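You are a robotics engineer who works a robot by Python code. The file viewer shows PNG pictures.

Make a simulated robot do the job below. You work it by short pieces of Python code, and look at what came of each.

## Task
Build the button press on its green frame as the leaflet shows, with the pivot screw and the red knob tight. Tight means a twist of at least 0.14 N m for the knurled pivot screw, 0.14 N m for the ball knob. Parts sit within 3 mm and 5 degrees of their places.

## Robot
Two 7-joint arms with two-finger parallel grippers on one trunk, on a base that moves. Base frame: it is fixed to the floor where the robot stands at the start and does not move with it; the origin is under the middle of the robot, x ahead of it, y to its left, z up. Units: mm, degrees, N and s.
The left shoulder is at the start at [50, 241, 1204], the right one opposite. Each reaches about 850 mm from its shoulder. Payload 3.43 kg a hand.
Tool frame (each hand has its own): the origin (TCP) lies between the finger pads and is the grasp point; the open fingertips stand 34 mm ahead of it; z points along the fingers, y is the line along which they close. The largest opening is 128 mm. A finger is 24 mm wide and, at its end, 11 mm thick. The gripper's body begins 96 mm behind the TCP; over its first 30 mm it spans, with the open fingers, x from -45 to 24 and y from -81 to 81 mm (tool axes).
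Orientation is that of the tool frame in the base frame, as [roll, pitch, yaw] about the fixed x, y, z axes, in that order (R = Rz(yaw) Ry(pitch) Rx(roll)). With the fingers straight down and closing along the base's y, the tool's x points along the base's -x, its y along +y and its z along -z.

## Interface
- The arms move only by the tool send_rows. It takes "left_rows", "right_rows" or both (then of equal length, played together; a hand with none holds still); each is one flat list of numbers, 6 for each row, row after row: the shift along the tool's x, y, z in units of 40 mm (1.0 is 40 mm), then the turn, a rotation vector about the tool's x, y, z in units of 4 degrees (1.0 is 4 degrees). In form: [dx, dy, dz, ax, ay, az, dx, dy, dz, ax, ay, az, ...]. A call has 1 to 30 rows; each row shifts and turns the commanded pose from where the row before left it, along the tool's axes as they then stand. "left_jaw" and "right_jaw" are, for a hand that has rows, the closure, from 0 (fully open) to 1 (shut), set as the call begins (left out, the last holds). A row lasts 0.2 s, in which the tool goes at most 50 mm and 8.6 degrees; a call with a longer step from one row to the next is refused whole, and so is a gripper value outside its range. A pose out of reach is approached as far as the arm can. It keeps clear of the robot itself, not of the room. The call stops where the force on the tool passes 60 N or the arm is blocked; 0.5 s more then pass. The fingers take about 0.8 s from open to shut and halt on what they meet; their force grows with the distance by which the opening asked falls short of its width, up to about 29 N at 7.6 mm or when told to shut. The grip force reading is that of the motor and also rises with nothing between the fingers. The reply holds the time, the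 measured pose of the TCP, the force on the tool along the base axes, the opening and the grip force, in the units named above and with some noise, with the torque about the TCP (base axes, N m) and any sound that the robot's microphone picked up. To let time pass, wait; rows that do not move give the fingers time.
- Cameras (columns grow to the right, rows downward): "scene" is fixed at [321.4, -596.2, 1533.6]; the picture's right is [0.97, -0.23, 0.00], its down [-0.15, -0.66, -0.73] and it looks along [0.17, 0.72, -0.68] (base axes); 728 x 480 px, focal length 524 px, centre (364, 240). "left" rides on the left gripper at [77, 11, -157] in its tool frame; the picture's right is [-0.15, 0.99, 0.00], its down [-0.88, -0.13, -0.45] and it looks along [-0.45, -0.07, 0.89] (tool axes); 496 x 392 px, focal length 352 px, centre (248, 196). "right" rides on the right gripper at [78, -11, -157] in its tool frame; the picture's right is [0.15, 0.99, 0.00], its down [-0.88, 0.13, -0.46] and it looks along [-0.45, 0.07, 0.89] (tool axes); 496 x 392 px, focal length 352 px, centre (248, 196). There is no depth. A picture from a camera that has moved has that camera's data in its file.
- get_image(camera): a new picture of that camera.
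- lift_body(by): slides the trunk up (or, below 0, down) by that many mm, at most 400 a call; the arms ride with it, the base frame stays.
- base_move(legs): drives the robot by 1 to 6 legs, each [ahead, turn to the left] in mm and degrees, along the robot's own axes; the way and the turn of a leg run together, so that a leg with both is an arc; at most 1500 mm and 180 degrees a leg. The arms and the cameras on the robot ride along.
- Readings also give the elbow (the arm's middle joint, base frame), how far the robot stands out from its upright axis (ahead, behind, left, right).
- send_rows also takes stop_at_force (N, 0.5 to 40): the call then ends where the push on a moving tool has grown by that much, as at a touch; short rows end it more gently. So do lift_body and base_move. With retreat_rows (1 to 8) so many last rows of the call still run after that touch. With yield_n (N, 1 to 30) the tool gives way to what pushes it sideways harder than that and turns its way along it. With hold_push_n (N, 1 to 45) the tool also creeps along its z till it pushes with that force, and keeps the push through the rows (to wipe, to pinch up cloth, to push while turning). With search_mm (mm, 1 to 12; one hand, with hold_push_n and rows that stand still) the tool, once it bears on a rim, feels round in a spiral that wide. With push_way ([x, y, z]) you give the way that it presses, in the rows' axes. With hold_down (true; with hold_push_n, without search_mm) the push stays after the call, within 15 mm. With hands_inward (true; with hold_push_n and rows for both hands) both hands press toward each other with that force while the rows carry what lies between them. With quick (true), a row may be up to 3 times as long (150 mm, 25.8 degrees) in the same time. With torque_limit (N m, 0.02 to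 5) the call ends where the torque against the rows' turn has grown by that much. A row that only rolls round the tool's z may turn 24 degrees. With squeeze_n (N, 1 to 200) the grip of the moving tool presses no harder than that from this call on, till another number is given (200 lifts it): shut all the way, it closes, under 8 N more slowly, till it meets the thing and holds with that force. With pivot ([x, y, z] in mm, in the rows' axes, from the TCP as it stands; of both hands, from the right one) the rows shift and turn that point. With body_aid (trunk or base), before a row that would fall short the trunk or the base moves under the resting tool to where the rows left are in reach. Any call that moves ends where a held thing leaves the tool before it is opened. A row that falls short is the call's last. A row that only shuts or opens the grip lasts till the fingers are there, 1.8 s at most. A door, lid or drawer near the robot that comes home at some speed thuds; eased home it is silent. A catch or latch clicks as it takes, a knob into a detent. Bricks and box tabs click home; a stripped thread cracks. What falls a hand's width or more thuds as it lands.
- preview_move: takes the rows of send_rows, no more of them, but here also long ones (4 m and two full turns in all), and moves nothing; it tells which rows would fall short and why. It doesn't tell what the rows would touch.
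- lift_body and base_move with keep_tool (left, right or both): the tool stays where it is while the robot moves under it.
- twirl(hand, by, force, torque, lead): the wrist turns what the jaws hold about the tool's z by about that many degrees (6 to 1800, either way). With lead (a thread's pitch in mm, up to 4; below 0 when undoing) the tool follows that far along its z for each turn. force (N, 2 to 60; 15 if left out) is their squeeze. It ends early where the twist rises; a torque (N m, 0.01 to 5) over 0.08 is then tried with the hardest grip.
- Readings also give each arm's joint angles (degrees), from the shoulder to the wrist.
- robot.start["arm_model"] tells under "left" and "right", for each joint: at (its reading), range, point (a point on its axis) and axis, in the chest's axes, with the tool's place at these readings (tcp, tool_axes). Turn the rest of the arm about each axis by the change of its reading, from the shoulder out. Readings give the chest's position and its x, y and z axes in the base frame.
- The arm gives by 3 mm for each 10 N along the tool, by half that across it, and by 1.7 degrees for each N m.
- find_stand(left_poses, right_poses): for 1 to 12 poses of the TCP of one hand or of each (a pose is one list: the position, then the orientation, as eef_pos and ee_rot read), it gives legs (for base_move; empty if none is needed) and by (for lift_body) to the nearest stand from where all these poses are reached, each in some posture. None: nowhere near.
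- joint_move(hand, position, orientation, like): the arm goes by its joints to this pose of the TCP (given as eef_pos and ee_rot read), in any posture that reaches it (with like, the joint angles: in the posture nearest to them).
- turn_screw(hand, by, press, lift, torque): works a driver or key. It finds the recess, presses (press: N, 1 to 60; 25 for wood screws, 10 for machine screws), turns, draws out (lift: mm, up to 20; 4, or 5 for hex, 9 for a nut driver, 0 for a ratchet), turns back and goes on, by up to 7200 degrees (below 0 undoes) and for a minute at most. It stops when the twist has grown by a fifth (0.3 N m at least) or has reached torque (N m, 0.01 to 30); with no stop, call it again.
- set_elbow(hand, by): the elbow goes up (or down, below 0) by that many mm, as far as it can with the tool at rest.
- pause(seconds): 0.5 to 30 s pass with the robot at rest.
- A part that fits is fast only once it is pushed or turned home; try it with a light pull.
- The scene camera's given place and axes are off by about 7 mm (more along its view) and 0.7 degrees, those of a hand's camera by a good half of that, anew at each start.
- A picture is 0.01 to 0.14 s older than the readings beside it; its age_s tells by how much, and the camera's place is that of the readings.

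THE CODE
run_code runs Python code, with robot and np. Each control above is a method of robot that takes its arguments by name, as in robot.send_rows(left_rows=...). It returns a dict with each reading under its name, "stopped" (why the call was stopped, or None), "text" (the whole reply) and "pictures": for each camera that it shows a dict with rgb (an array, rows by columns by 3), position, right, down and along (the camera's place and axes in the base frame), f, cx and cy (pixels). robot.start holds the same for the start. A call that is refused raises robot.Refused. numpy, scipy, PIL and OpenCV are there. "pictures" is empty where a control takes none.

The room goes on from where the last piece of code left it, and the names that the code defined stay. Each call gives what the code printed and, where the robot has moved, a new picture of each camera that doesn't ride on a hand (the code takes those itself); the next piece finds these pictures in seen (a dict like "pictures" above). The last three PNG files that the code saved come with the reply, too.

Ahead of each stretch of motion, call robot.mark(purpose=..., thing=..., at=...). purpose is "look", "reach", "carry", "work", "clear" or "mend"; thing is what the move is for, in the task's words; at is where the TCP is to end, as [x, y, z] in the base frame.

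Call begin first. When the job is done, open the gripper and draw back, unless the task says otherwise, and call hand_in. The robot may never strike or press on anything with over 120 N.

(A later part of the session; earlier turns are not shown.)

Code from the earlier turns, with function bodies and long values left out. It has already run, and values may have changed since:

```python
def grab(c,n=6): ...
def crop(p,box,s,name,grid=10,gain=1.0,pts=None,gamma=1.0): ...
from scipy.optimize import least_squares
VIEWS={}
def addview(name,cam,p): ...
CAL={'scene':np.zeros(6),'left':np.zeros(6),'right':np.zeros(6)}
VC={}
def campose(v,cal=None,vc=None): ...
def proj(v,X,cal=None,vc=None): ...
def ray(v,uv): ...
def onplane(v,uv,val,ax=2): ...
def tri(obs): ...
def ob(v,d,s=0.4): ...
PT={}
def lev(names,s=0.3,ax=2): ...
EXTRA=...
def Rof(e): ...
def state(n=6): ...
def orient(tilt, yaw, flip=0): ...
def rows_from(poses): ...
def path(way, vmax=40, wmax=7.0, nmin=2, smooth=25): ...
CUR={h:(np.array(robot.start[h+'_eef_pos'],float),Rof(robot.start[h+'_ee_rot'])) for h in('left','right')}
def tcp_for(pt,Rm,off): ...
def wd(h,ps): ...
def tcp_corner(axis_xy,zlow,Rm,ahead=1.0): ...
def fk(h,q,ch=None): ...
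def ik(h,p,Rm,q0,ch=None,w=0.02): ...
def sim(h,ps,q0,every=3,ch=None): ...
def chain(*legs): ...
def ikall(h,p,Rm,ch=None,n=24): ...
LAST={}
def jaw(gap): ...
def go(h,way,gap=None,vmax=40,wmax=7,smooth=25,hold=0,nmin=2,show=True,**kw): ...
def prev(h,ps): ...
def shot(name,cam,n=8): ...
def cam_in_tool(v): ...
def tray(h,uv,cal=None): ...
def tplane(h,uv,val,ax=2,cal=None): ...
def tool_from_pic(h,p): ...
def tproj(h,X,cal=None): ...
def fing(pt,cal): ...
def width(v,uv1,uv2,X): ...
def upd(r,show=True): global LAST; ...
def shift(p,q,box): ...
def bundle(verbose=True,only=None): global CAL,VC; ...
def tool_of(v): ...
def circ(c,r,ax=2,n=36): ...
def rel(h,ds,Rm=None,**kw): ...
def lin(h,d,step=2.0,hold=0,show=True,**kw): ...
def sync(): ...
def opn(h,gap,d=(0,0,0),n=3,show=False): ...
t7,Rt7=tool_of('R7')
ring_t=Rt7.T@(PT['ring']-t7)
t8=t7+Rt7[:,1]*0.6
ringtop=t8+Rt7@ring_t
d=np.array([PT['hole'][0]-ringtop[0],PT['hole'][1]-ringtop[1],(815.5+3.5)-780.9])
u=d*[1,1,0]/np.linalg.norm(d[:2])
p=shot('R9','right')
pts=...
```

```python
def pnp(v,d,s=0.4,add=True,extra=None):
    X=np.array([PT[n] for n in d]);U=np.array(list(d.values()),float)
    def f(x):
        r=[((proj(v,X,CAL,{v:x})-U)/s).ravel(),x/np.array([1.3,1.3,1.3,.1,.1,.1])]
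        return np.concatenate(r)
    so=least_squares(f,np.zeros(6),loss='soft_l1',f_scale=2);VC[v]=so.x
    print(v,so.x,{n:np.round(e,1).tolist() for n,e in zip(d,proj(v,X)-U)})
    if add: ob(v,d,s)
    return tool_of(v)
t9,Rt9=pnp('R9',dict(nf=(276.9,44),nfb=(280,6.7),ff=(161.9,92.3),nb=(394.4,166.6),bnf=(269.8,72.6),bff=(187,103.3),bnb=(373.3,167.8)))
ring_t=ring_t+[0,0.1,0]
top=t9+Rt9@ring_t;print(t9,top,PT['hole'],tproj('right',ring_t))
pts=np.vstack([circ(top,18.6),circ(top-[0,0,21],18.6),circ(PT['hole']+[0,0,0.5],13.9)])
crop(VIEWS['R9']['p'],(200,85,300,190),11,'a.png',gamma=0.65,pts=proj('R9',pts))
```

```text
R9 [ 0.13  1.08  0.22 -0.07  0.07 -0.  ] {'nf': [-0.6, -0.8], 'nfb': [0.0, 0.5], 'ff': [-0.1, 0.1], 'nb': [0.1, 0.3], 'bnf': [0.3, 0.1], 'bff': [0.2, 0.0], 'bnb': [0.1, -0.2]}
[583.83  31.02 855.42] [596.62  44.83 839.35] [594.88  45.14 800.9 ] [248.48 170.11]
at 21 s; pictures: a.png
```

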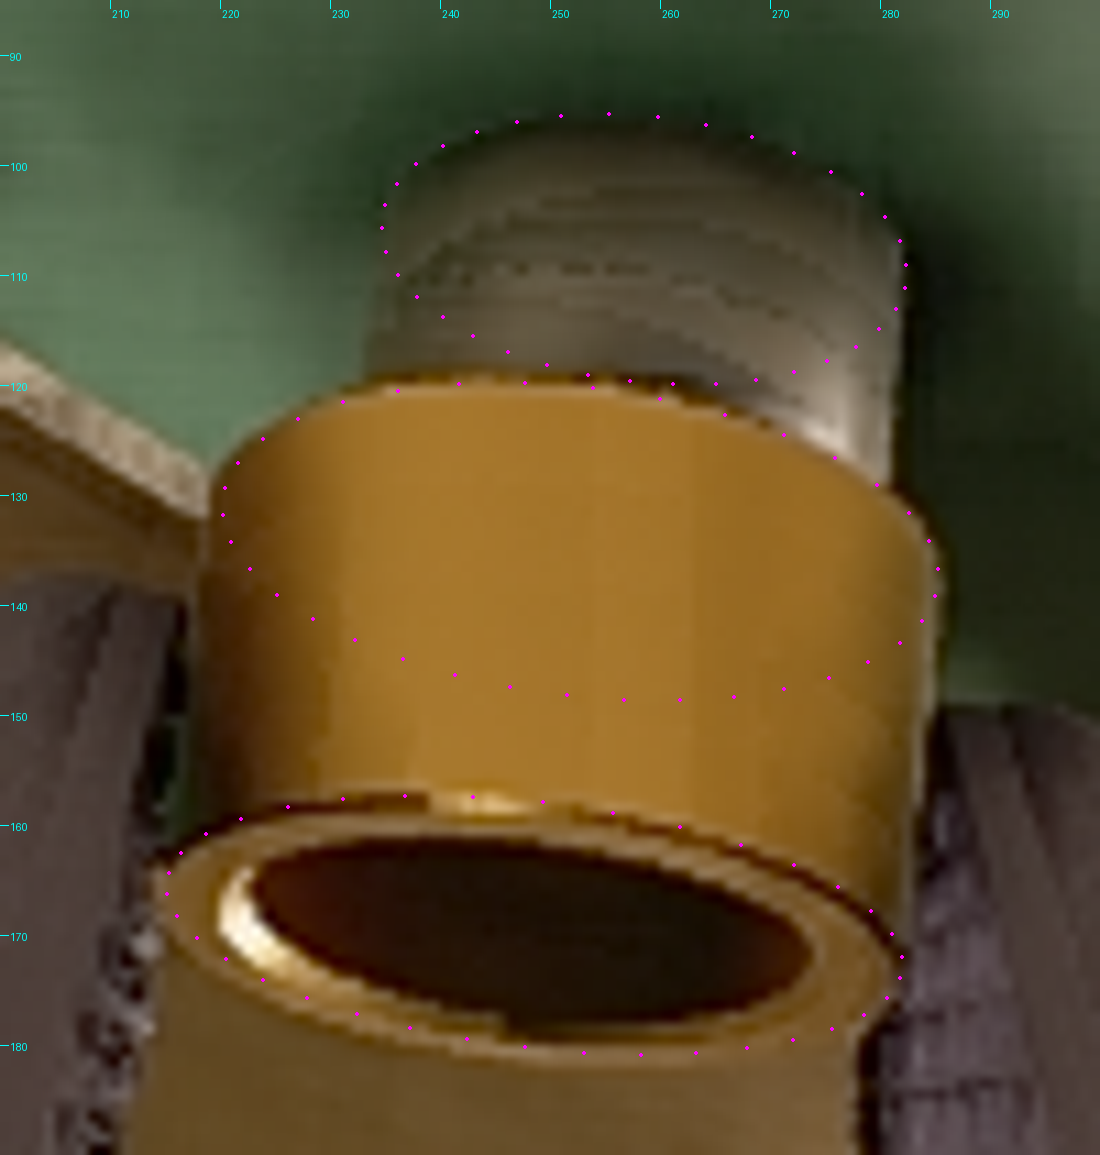

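```python
def steps(h,ds,hold=0,show=True,**kw):
    p0=np.array(LAST[h+'_eef_pos']);rows=[]
    for d in ds: rows+=list(map(float,CUR[h][1].T@np.array(d,float)/40))+[0.,0.,0.]
    r=upd(robot.send_rows(**{h+'_rows':rows+[0.]*6*hold},**kw),show)
    print('moved',np.array(r[h+'_eef_pos'])-p0)
    return r
steps('right',[(-1.5,0.4,-0.5),(-0.4,0.1,-1.0),(0,0,-1.5)]+[(0,0,-2.0)]*8,hold=2,stop_at_force=6)
p=shot('R10','right');crop(p,(150,40,330,200),7,'a.png',gamma=0.65)
```

```text
t 22.9 stopped stopped in row 7 (right hand): the force on the tool changed by as much as was asked; the commanded pose now lies on the row's line, as far along as the tool got chest [-0.1, -0.2, 1205.6] [1.1, -1.8, -0.1]
left [ 360.36   93.46 1162.84] [360.5, 93.0, 1162.9] [-180.0, -0.1, 180.0] F [0.5, -0.2, -0.2] T [-0.01, -0.03, 0.0] gap 128.0 0.1 q [ 117.   30.  -84.  107.  119. -101.   81.]
right [580.16  31.61 850.65] [579.3, 32.1, 851.1] [-179.8, 48.1, -134.0] F [0.4, -0.8, 0.1] T [-0.04, 0.0, -0.02] gap 36.9 28.9 q [  64.   24.  -89.   85. -138.   34. -148.]
["right joints allow a turn about the tool's z of: [240.0, -90.0]", "stopped in row 7 (right hand): the force on the tool changed by as much as was asked; the commanded pose now lies on the row's line, as far along as the tool got"]
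moved [-3.1  2.5 -4.4]
at 23 s; pictures: scene, a.png
```

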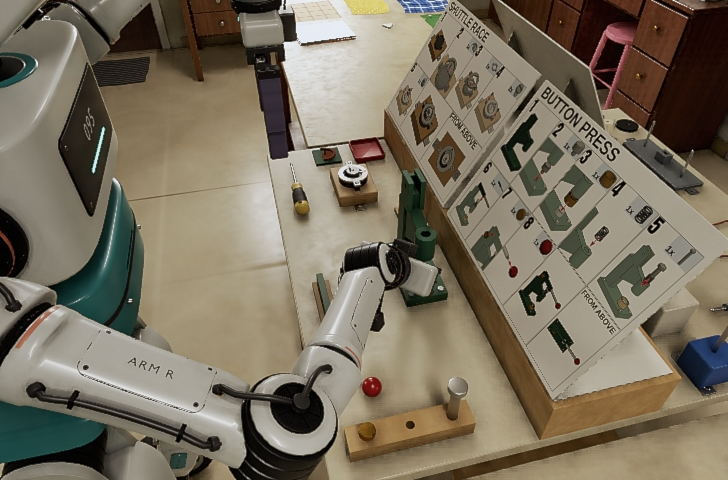

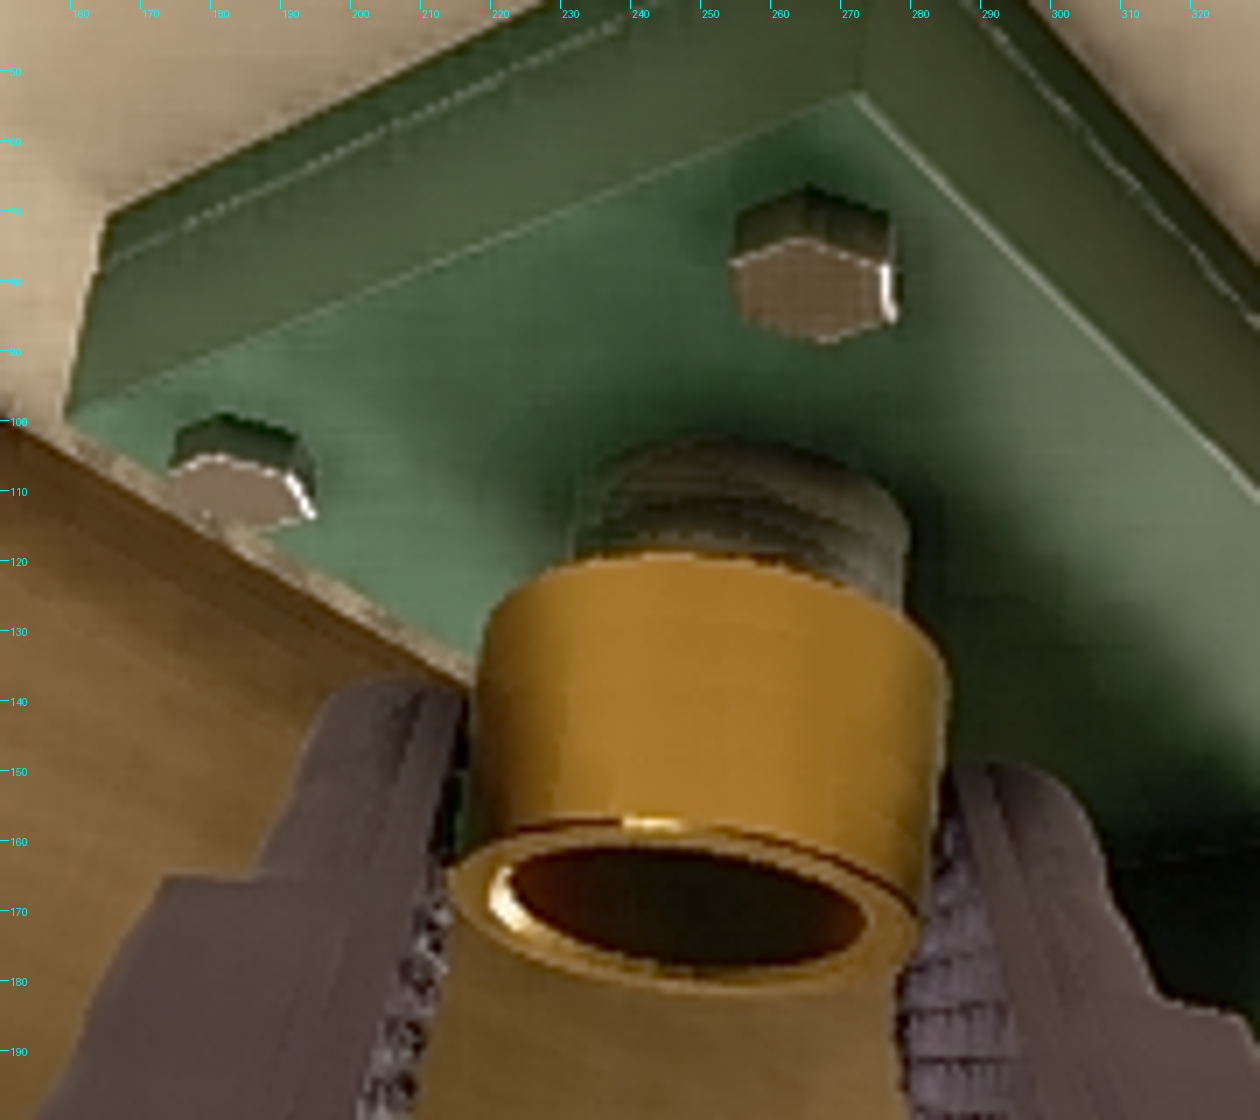

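```python
p=VIEWS['R10']['p']
crop(p,(330,0,430,190),6,'b.png',gamma=0.65)
t10,Rt10=pnp('R10',dict(nf=(272.4,52.8),ff=(159.1,99.4),bnf=(266.3,81.3),bff=(184.2,110.3)),add=False)
top=t10+Rt10@ring_t;print(t10,top,PT['hole'])
pts=np.vstack([circ(top,18.8),circ(top-[0,0,21],18.8),circ(PT['hole']+[0,0,0.5],13.9)])
crop(p,(200,85,300,190),11,'a.png',gamma=0.55,pts=proj('R10',pts))
print(shift(VIEWS['R9']['p'],p,(222,153,275,178)))
```

```text
R10 [-1.05  1.13  0.18 -0.03 -0.   -0.02] {'nf': [-0.2, -0.1], 'ff': [-0.1, 0.0], 'bnf': [0.1, 0.1], 'bff': [0.1, 0.1]}
[582.04  30.94 851.46] [594.84  44.69 835.35] [594.88  45.14 800.9 ]
(array([-0.36, -0.15], dtype=float32), 0.9836304123099434)
at 23 s; pictures: b.png, a.png
```

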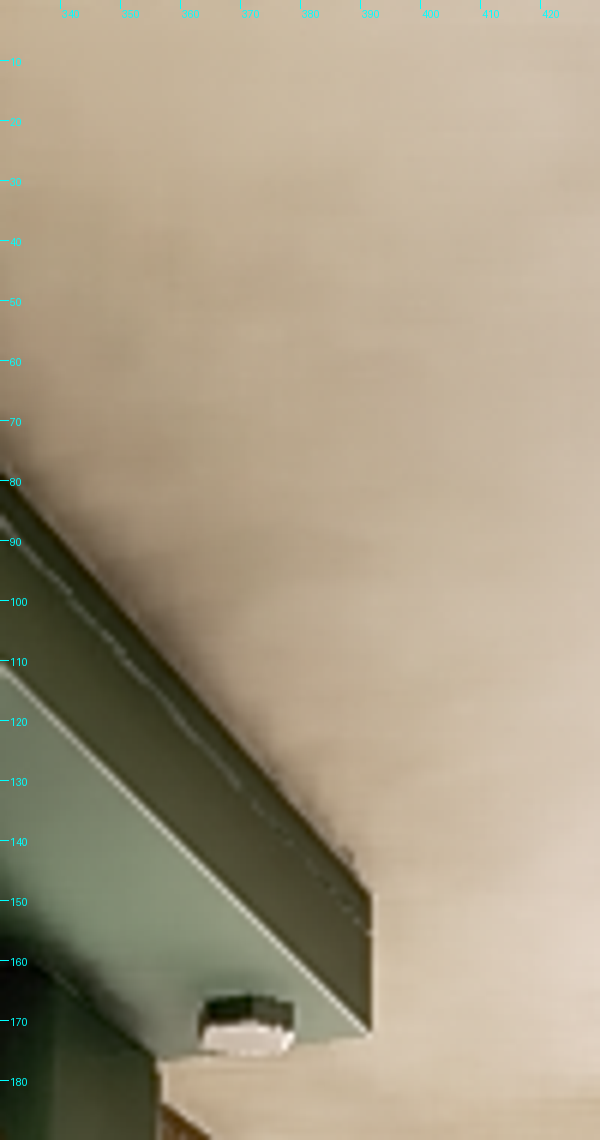

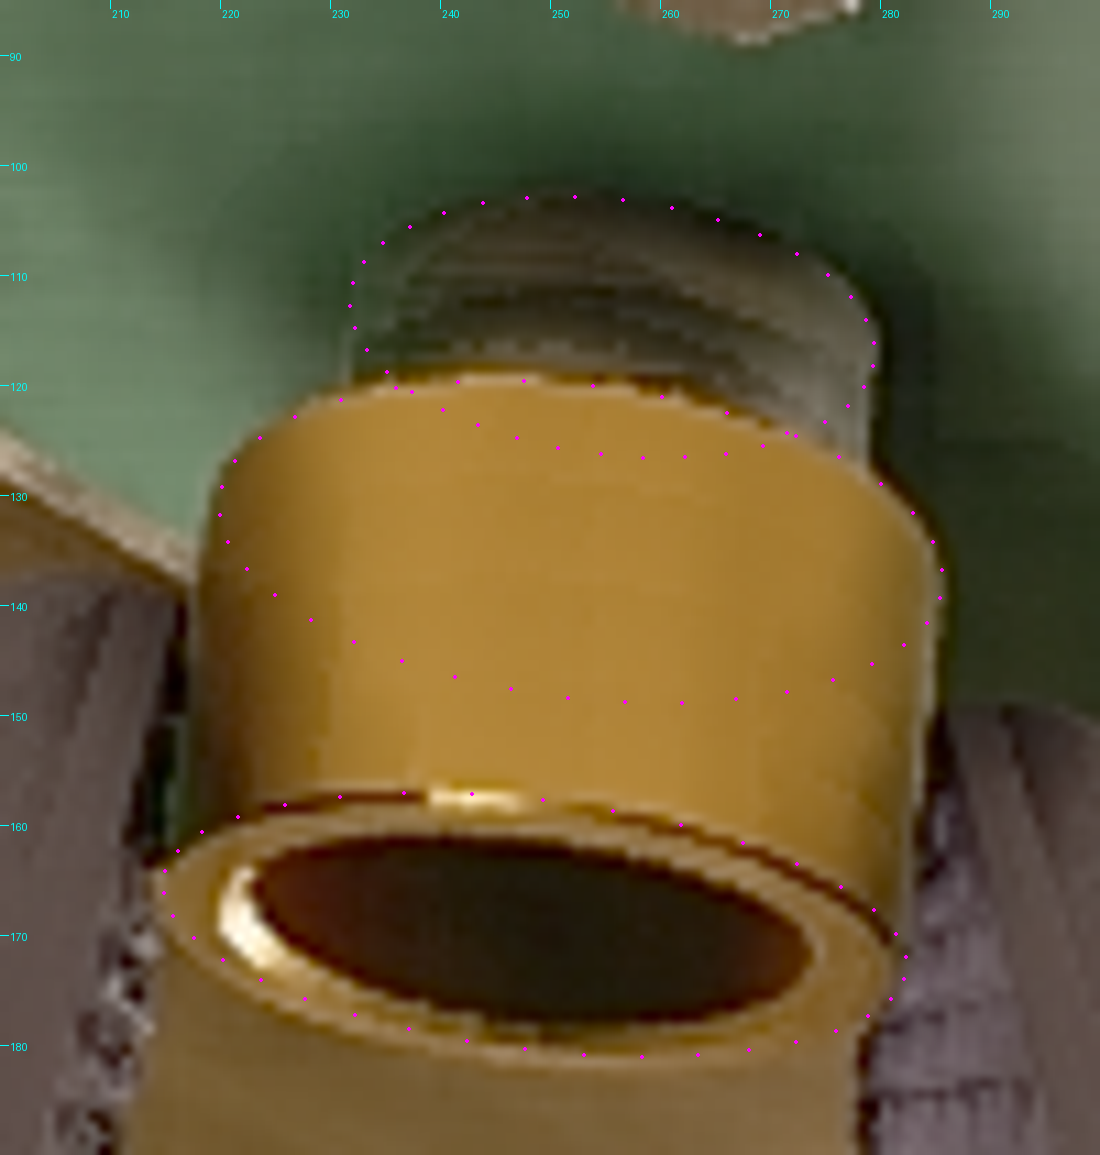

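```python
steps('right',[(-0.3,0.7,0),(0,0,-1.0),(0,0,-1.5)]+[(0,0,-2.0)]*6+[(0,0,-1.0)],hold=2,stop_at_force=9)
p=shot('R11','right');crop(p,(150,40,330,200),7,'a.png',gamma=0.65)
```

```text
t 25.5 stopped None chest [-0.1, -0.1, 1205.7] [1.1, -1.8, -0.1]
left [ 360.38   93.5  1162.75] [360.5, 93.1, 1162.8] [-179.9, 0.0, 180.0] F [0.09, -0.02, 0.3] T [0.01, 0.02, 0.0] gap 128.0 0.1 q [ 117.   30.  -84.  107.  118. -101.   81.]
right [580.6   31.91 837.16] [580.1, 32.2, 837.4] [-179.6, 48.5, -133.9] F [2.89, 0.53, 3.29] T [0.0, -0.05, -0.01] gap 36.9 29.0 q [  62.   23.  -89.   84. -139.   32. -148.]
["right joints allow a turn about the tool's z of: [230.0, -80.0]"]
moved [  0.8   0.1 -13.7]
at 26 s; pictures: scene, a.png
```

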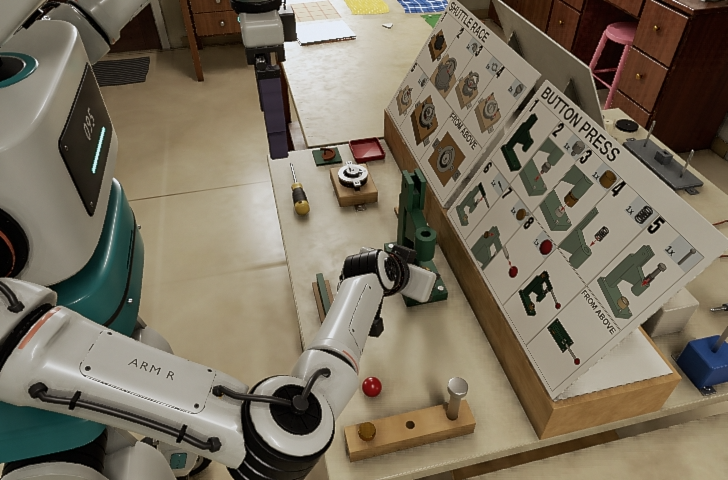

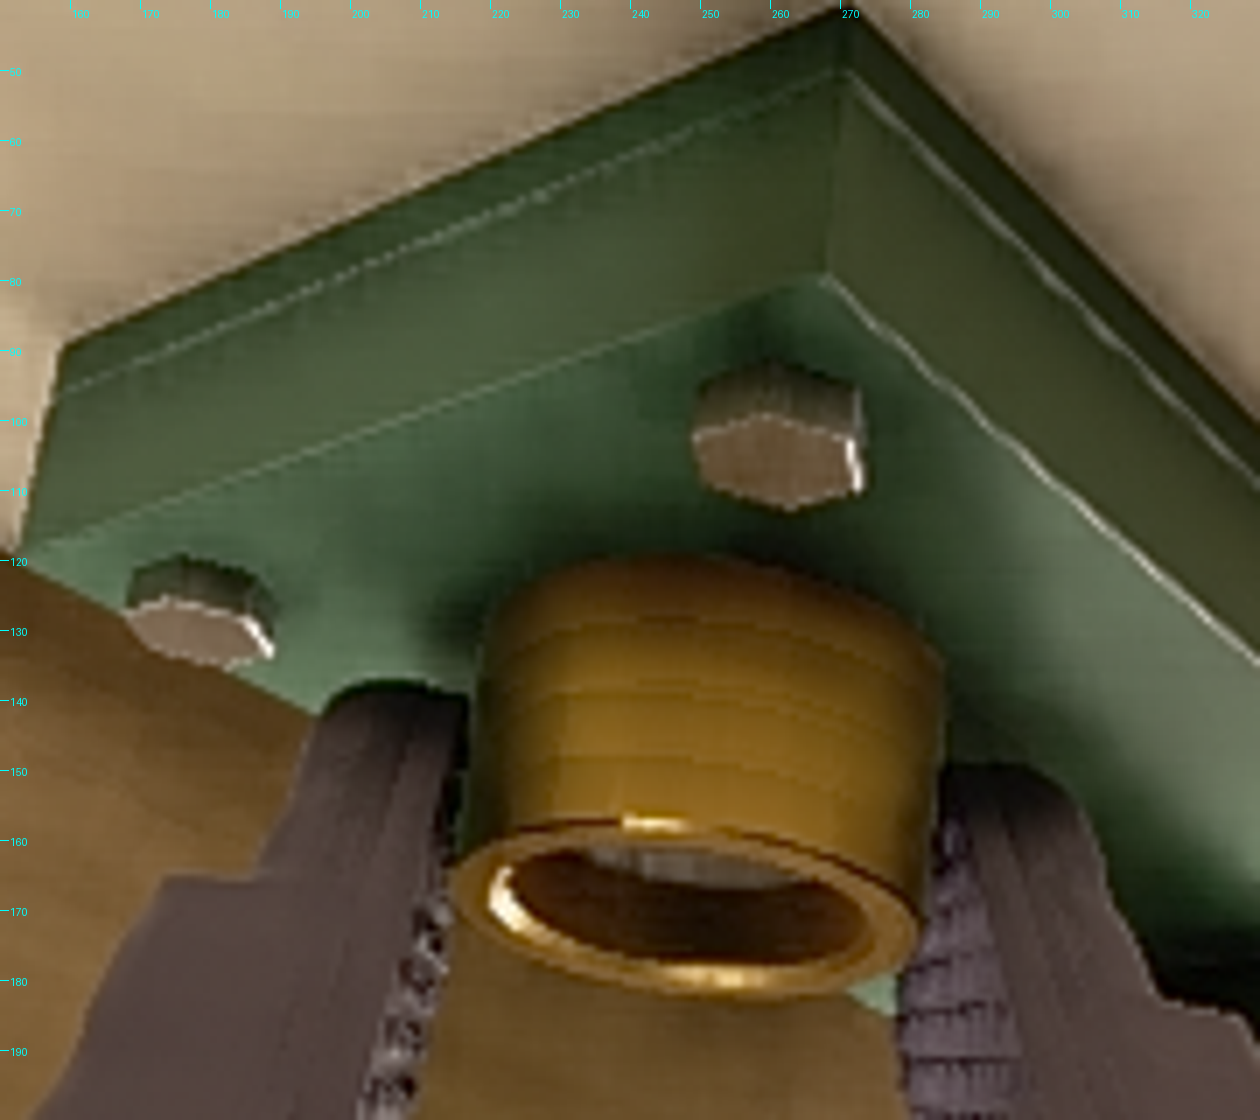

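```python
crop(VIEWS['R2']['p'],(150,150,230,290),8,'a.png',gamma=0.8)
for uv in((192.5,264),(191.5,279)): print(onplane('R2',uv,-234.3+14*0.85,1))
print(onplane('S0',(457.8,385.6),-234.3,1),onplane('S0',(452.3,415),810.2))
Rm_=orient(48,36)
gram=tcp_corner((549.3,-234.4),880,Rm_,ahead=2);pram=gram-Rm_[:,2]*28+[0,0,14]
Rs=orient(45,-25)
gs=tcp_corner(PT['spring'][:2],792,Rs,ahead=2);psp=gs-Rs[:,2]*20+[0,0,28]
p0,Ra=CUR['right']
wr=[(p0-Ra[:,2]*42+[0,0,6],Ra),(np.array([515,-150,925.]),orient(48,41)),(pram,Rm_)]
wl=[(np.array([425,72,1000.]),orient(25,-12)),(psp,Rs)]
a=path([CUR['right']]+wr,vmax=36);b=path([CUR['left']]+wl,vmax=36,smooth=60)
print(len(a),len(b),wd('left',b))
gb=tcp_corner(PT['boss'][:2],945,Rs,ahead=2)
sim('left',chain(b,path([(psp,Rs),(gs,Rs),(gs+[10,0,100],Rs),(gb,Rs)])),LAST['left_joint angles'],4)
gb2=tcp_corner(PT['boss'][:2],1060,Rm_,ahead=2)
sim('right',chain(a,path([(pram,Rm_),(gram,Rm_),(gram+[0,0,80],Rm_),(gb2,Rm_),(gb2-[0,0,110],Rm_)])),LAST['right_joint angles'],4)
def both(a,b,da=0,db=0):
    ra=[0.]*6*da+rows_from(a);rb=[0.]*6*db+rows_from(b);n=max(len(ra),len(rb))
    return dict(right_rows=ra+[0.]*(n-len(ra)),left_rows=rb+[0.]*(n-len(rb)))
print(robot.preview_move(**both(a,b))['text'])
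```

```text
[ 543.86 -222.4   878.88]
[ 542.5  -222.4   888.39]
[ 549.41 -234.3   891.01] [ 550.97 -233.98  810.2 ]
12 12 [395. 387. 371. 352. 336. 322. 311. 304. 304. 311. 321. 326.]
0 [ 360.   94. 1163.] [ 117.   30.  -84.  107.  119. -101.   81.] elb [ 295.  380. 1333.] 0.0
4 [ 400.   80. 1062.] [109.  33. -92. 121.  92. -85.  81.] elb [ 307.  390. 1291.] 0.0
8 [440.  64. 933.] [  92.   34. -109.  128.   44.  -70.   88.] elb [ 317.  398. 1206.] 0.0
12 [458.  54. 855.] [  78.   34. -116.  121.   14.  -60.   92.] elb [ 308.  400. 1141.] 0.0
16 [486.  50. 925.] [  89.   35. -112.  122.   29.  -59.   86.] elb [ 313.  403. 1191.] 0.0
20 [579.  53. 978.] [  97.   32. -109.  106.   48.  -48.   70.] elb [ 320.  390. 1230.] 0.0
0 [581.  32. 837.] [  62.   23.  -89.   83. -139.   33. -148.] elb [ 308. -345. 1068.] 0.0
4 [541. -53. 892.] [  65.   42.  -87.  105. -138.   38. -145.] elb [ 271. -434. 1102.] 0.0
8 [ 516. -187.  932.] [  69.   66.  -88.  117. -123.   33. -156.] elb [ 184. -517. 1154.] 0.0
12 [ 523. -254.  933.] [  70.   74.  -89.  113. -111.   28. -169.] elb [ 150. -534. 1169.] 0.0
16 [ 539. -211. 1004.] [  78.   68.  -84.  116. -110.   41. -162.] elb [ 181. -522. 1179.] 0.0
20 [ 562.  -72. 1054.] [  85.   44.  -82.  111. -120.   55. -141.] elb [ 286. -443. 1185.] 0.0
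24 [ 579.   34. 1056.] [  86.   24.  -84.   99. -126.   59. -133.] elb [ 339. -352. 1187.] 0.0
27 [579.  34. 982.] [  78.   24.  -87.   98. -135.   53. -130.] elb [ 334. -352. 1147.] 0.0
every row is in reach
at 26 s; pictures: scene, a.png
```

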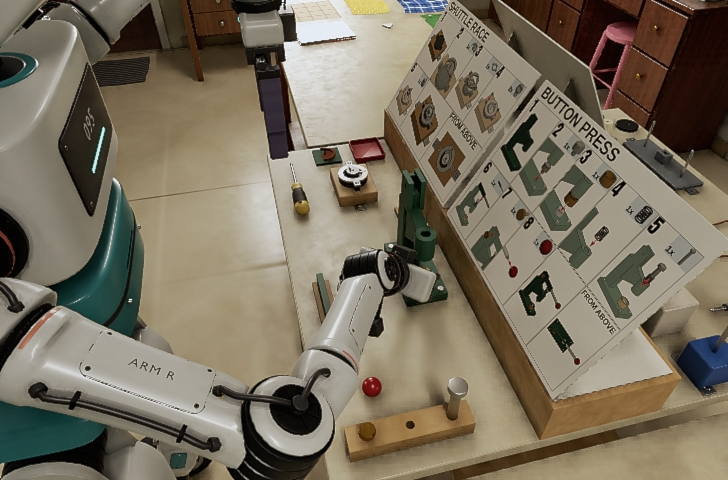

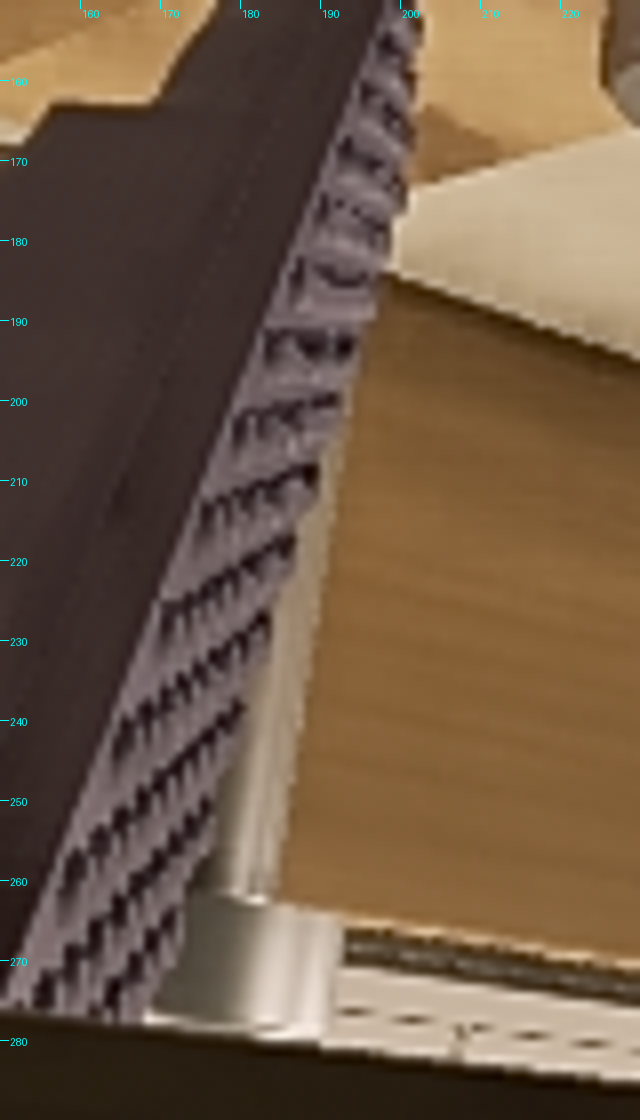

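```python
robot.mark(purpose='clear',thing='brass ring',at=[558.,9.,871.])
r=opn('right',49,(0,0,1.8),3);print(r['right_finger_gap'])
Rm_=orient(48,28)
gram=tcp_corner((549.3,-234.4),879,Rm_,ahead=2);pram=gram-Rm_[:,2]*28+[0,0,14]
p0,Ra=CUR['right']
wr=[(p0-Ra[:,2]*42+[0,0,6],Ra),(np.array([512,-150,925.]),orient(48,37)),(pram,Rm_)]
a=path([CUR['right']]+wr,vmax=36);b=path([CUR['left']]+wl,vmax=36,smooth=60)
robot.mark(purpose='reach',thing='spring (left hand) and ram (right hand)',at=list(map(float,gs)))
r=upd(robot.send_rows(**both(a,b,0,1),left_jaw=jaw(48),right_jaw=jaw(52)))
p=shot('L2','left');crop(p,(0,0,496,330),3,'a.png',grid=20,gamma=0.8,pts=[proj('L2',v) for v in PT.values()])
p=shot('R12','right');crop(p,(0,0,496,330),3,'b.png',grid=20,gamma=0.8,pts=[proj('R12',v) for v in PT.values()])
```

```text
48.8
t 29.3 stopped None chest [0.2, 0.5, 1202.6] [1.1, -1.8, -0.1]
left [455.34  55.49 867.54] [455.0, 56.2, 867.5] [-179.9, 44.9, 154.7] F [-0.2, 0.1, -0.2] T [-0.01, 0.0, 0.0] gap 48.1 0.0 q [  81.   35. -116.  123.   16.  -61.   92.]
right [ 513.42 -253.62  945.49] [513.5, -253.9, 945.3] [-179.8, 47.9, -151.8] F [-0.4, 0.2, 0.1] T [-0.01, 0.03, -0.02] gap 51.9 0.1 q [  68.   75.  -86.  120. -128.   35. -147.]
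["left joints allow a turn about the tool's z of: [300.0, -170.0]", "right joints allow a turn about the tool's z of: [360.0, -30.0]"]
at 29 s; pictures: scene, a.png, b.png
```

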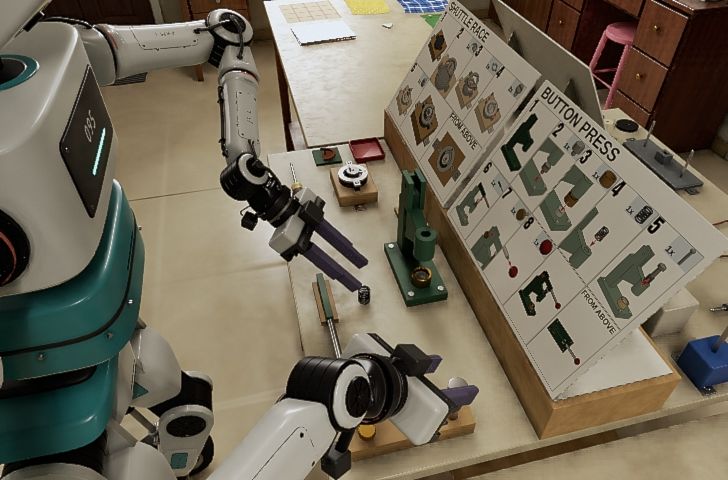

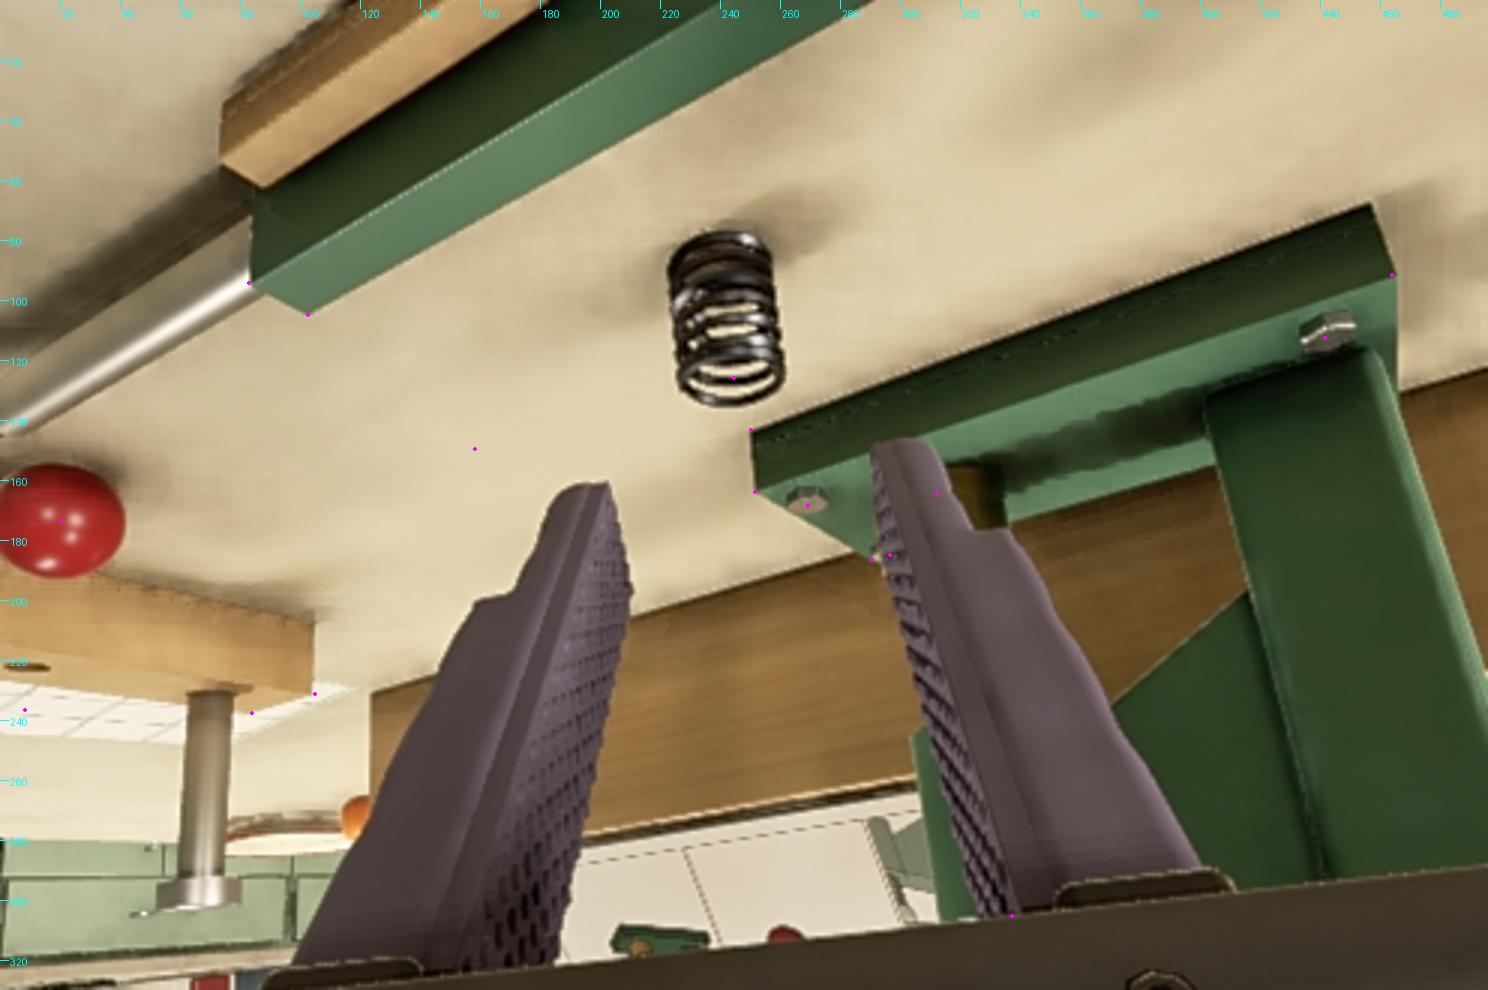

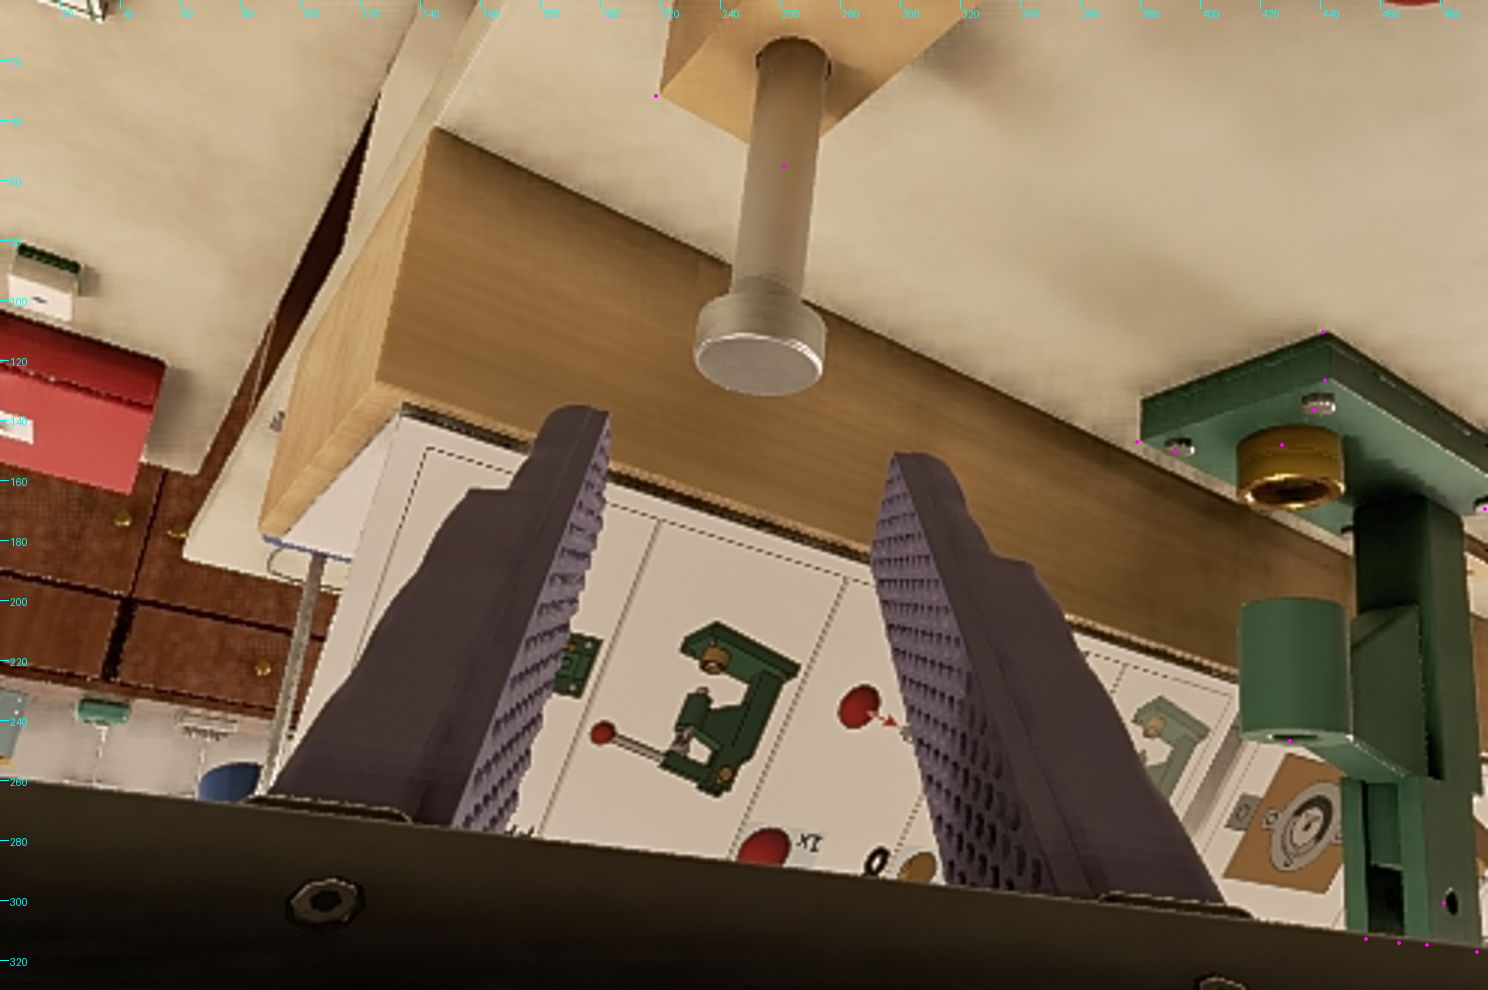

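```python
p=VIEWS['L2']['p'];crop(p,(210,60,480,190),6,'a.png',gamma=0.7);crop(p,(0,80,130,315),6,'b.png',gamma=0.9)
p=VIEWS['R12']['p'];crop(p,(370,100,496,320),7,'c.png',gamma=0.65)
```

```text
at 29 s; pictures: a.png, b.png, c.png
```

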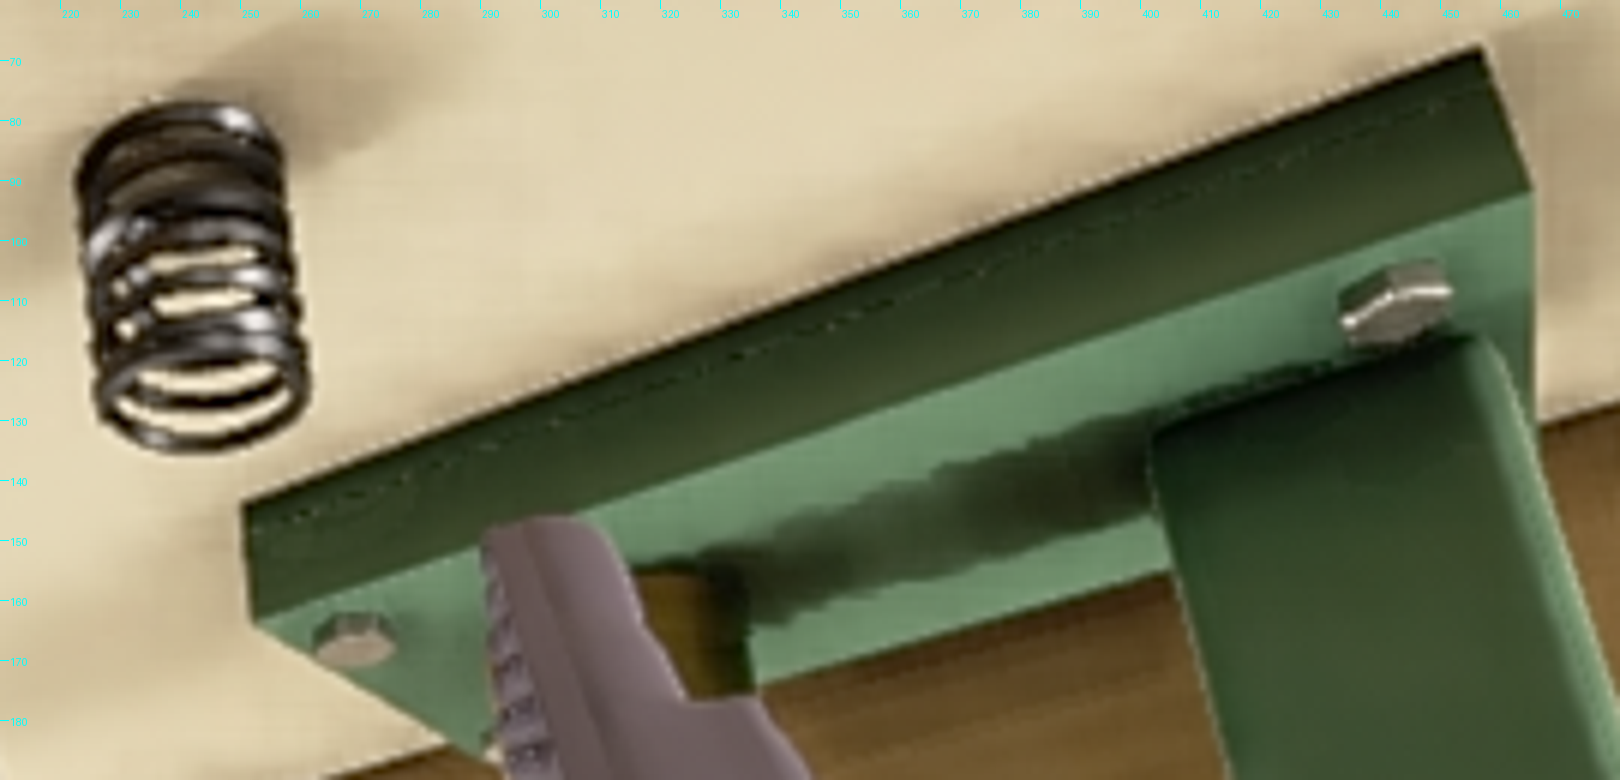

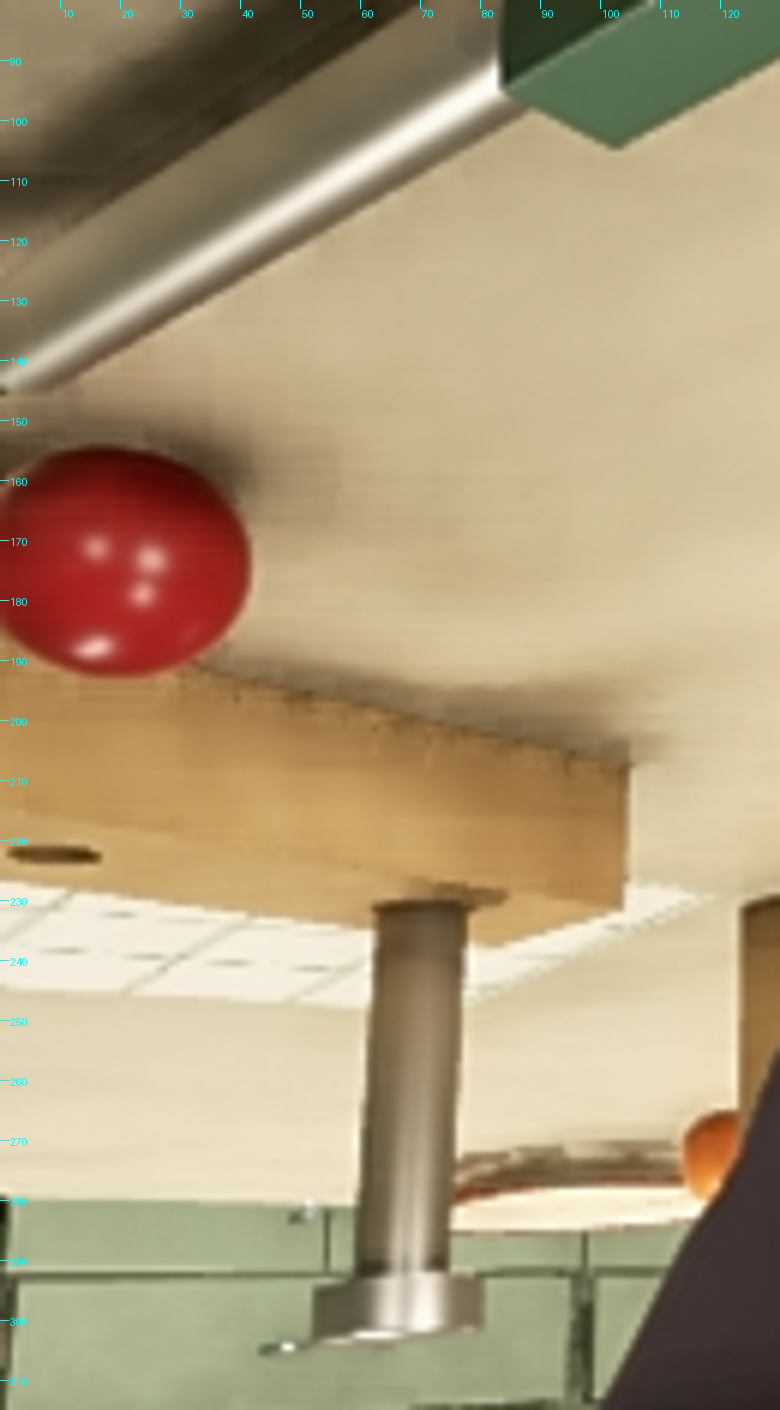

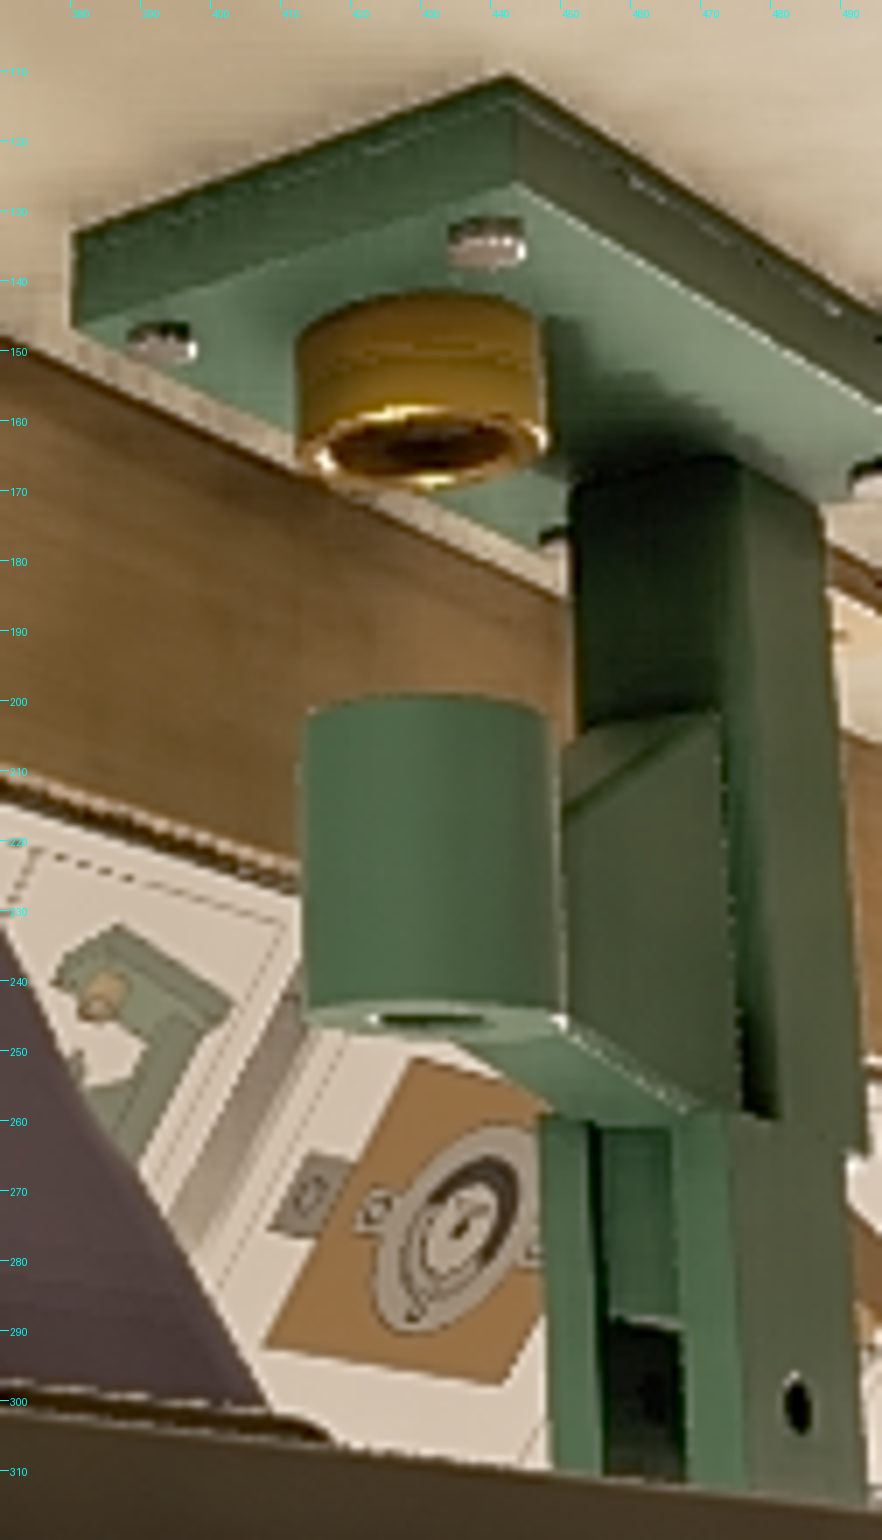

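```python
p=VIEWS['R12']['p'];crop(p,(210,0,300,140),10,'a.png',gamma=0.8)
im=crop(p,(180,195,290,275),12,'b.png',gamma=0.6,grid=0);im.rotate(180).save('b.png')
p=shot('S1','scene');crop(p,(380,160,460,310),9,'c.png',gamma=0.7)
```

```text
at 29 s; pictures: a.png, b.png, c.png
```

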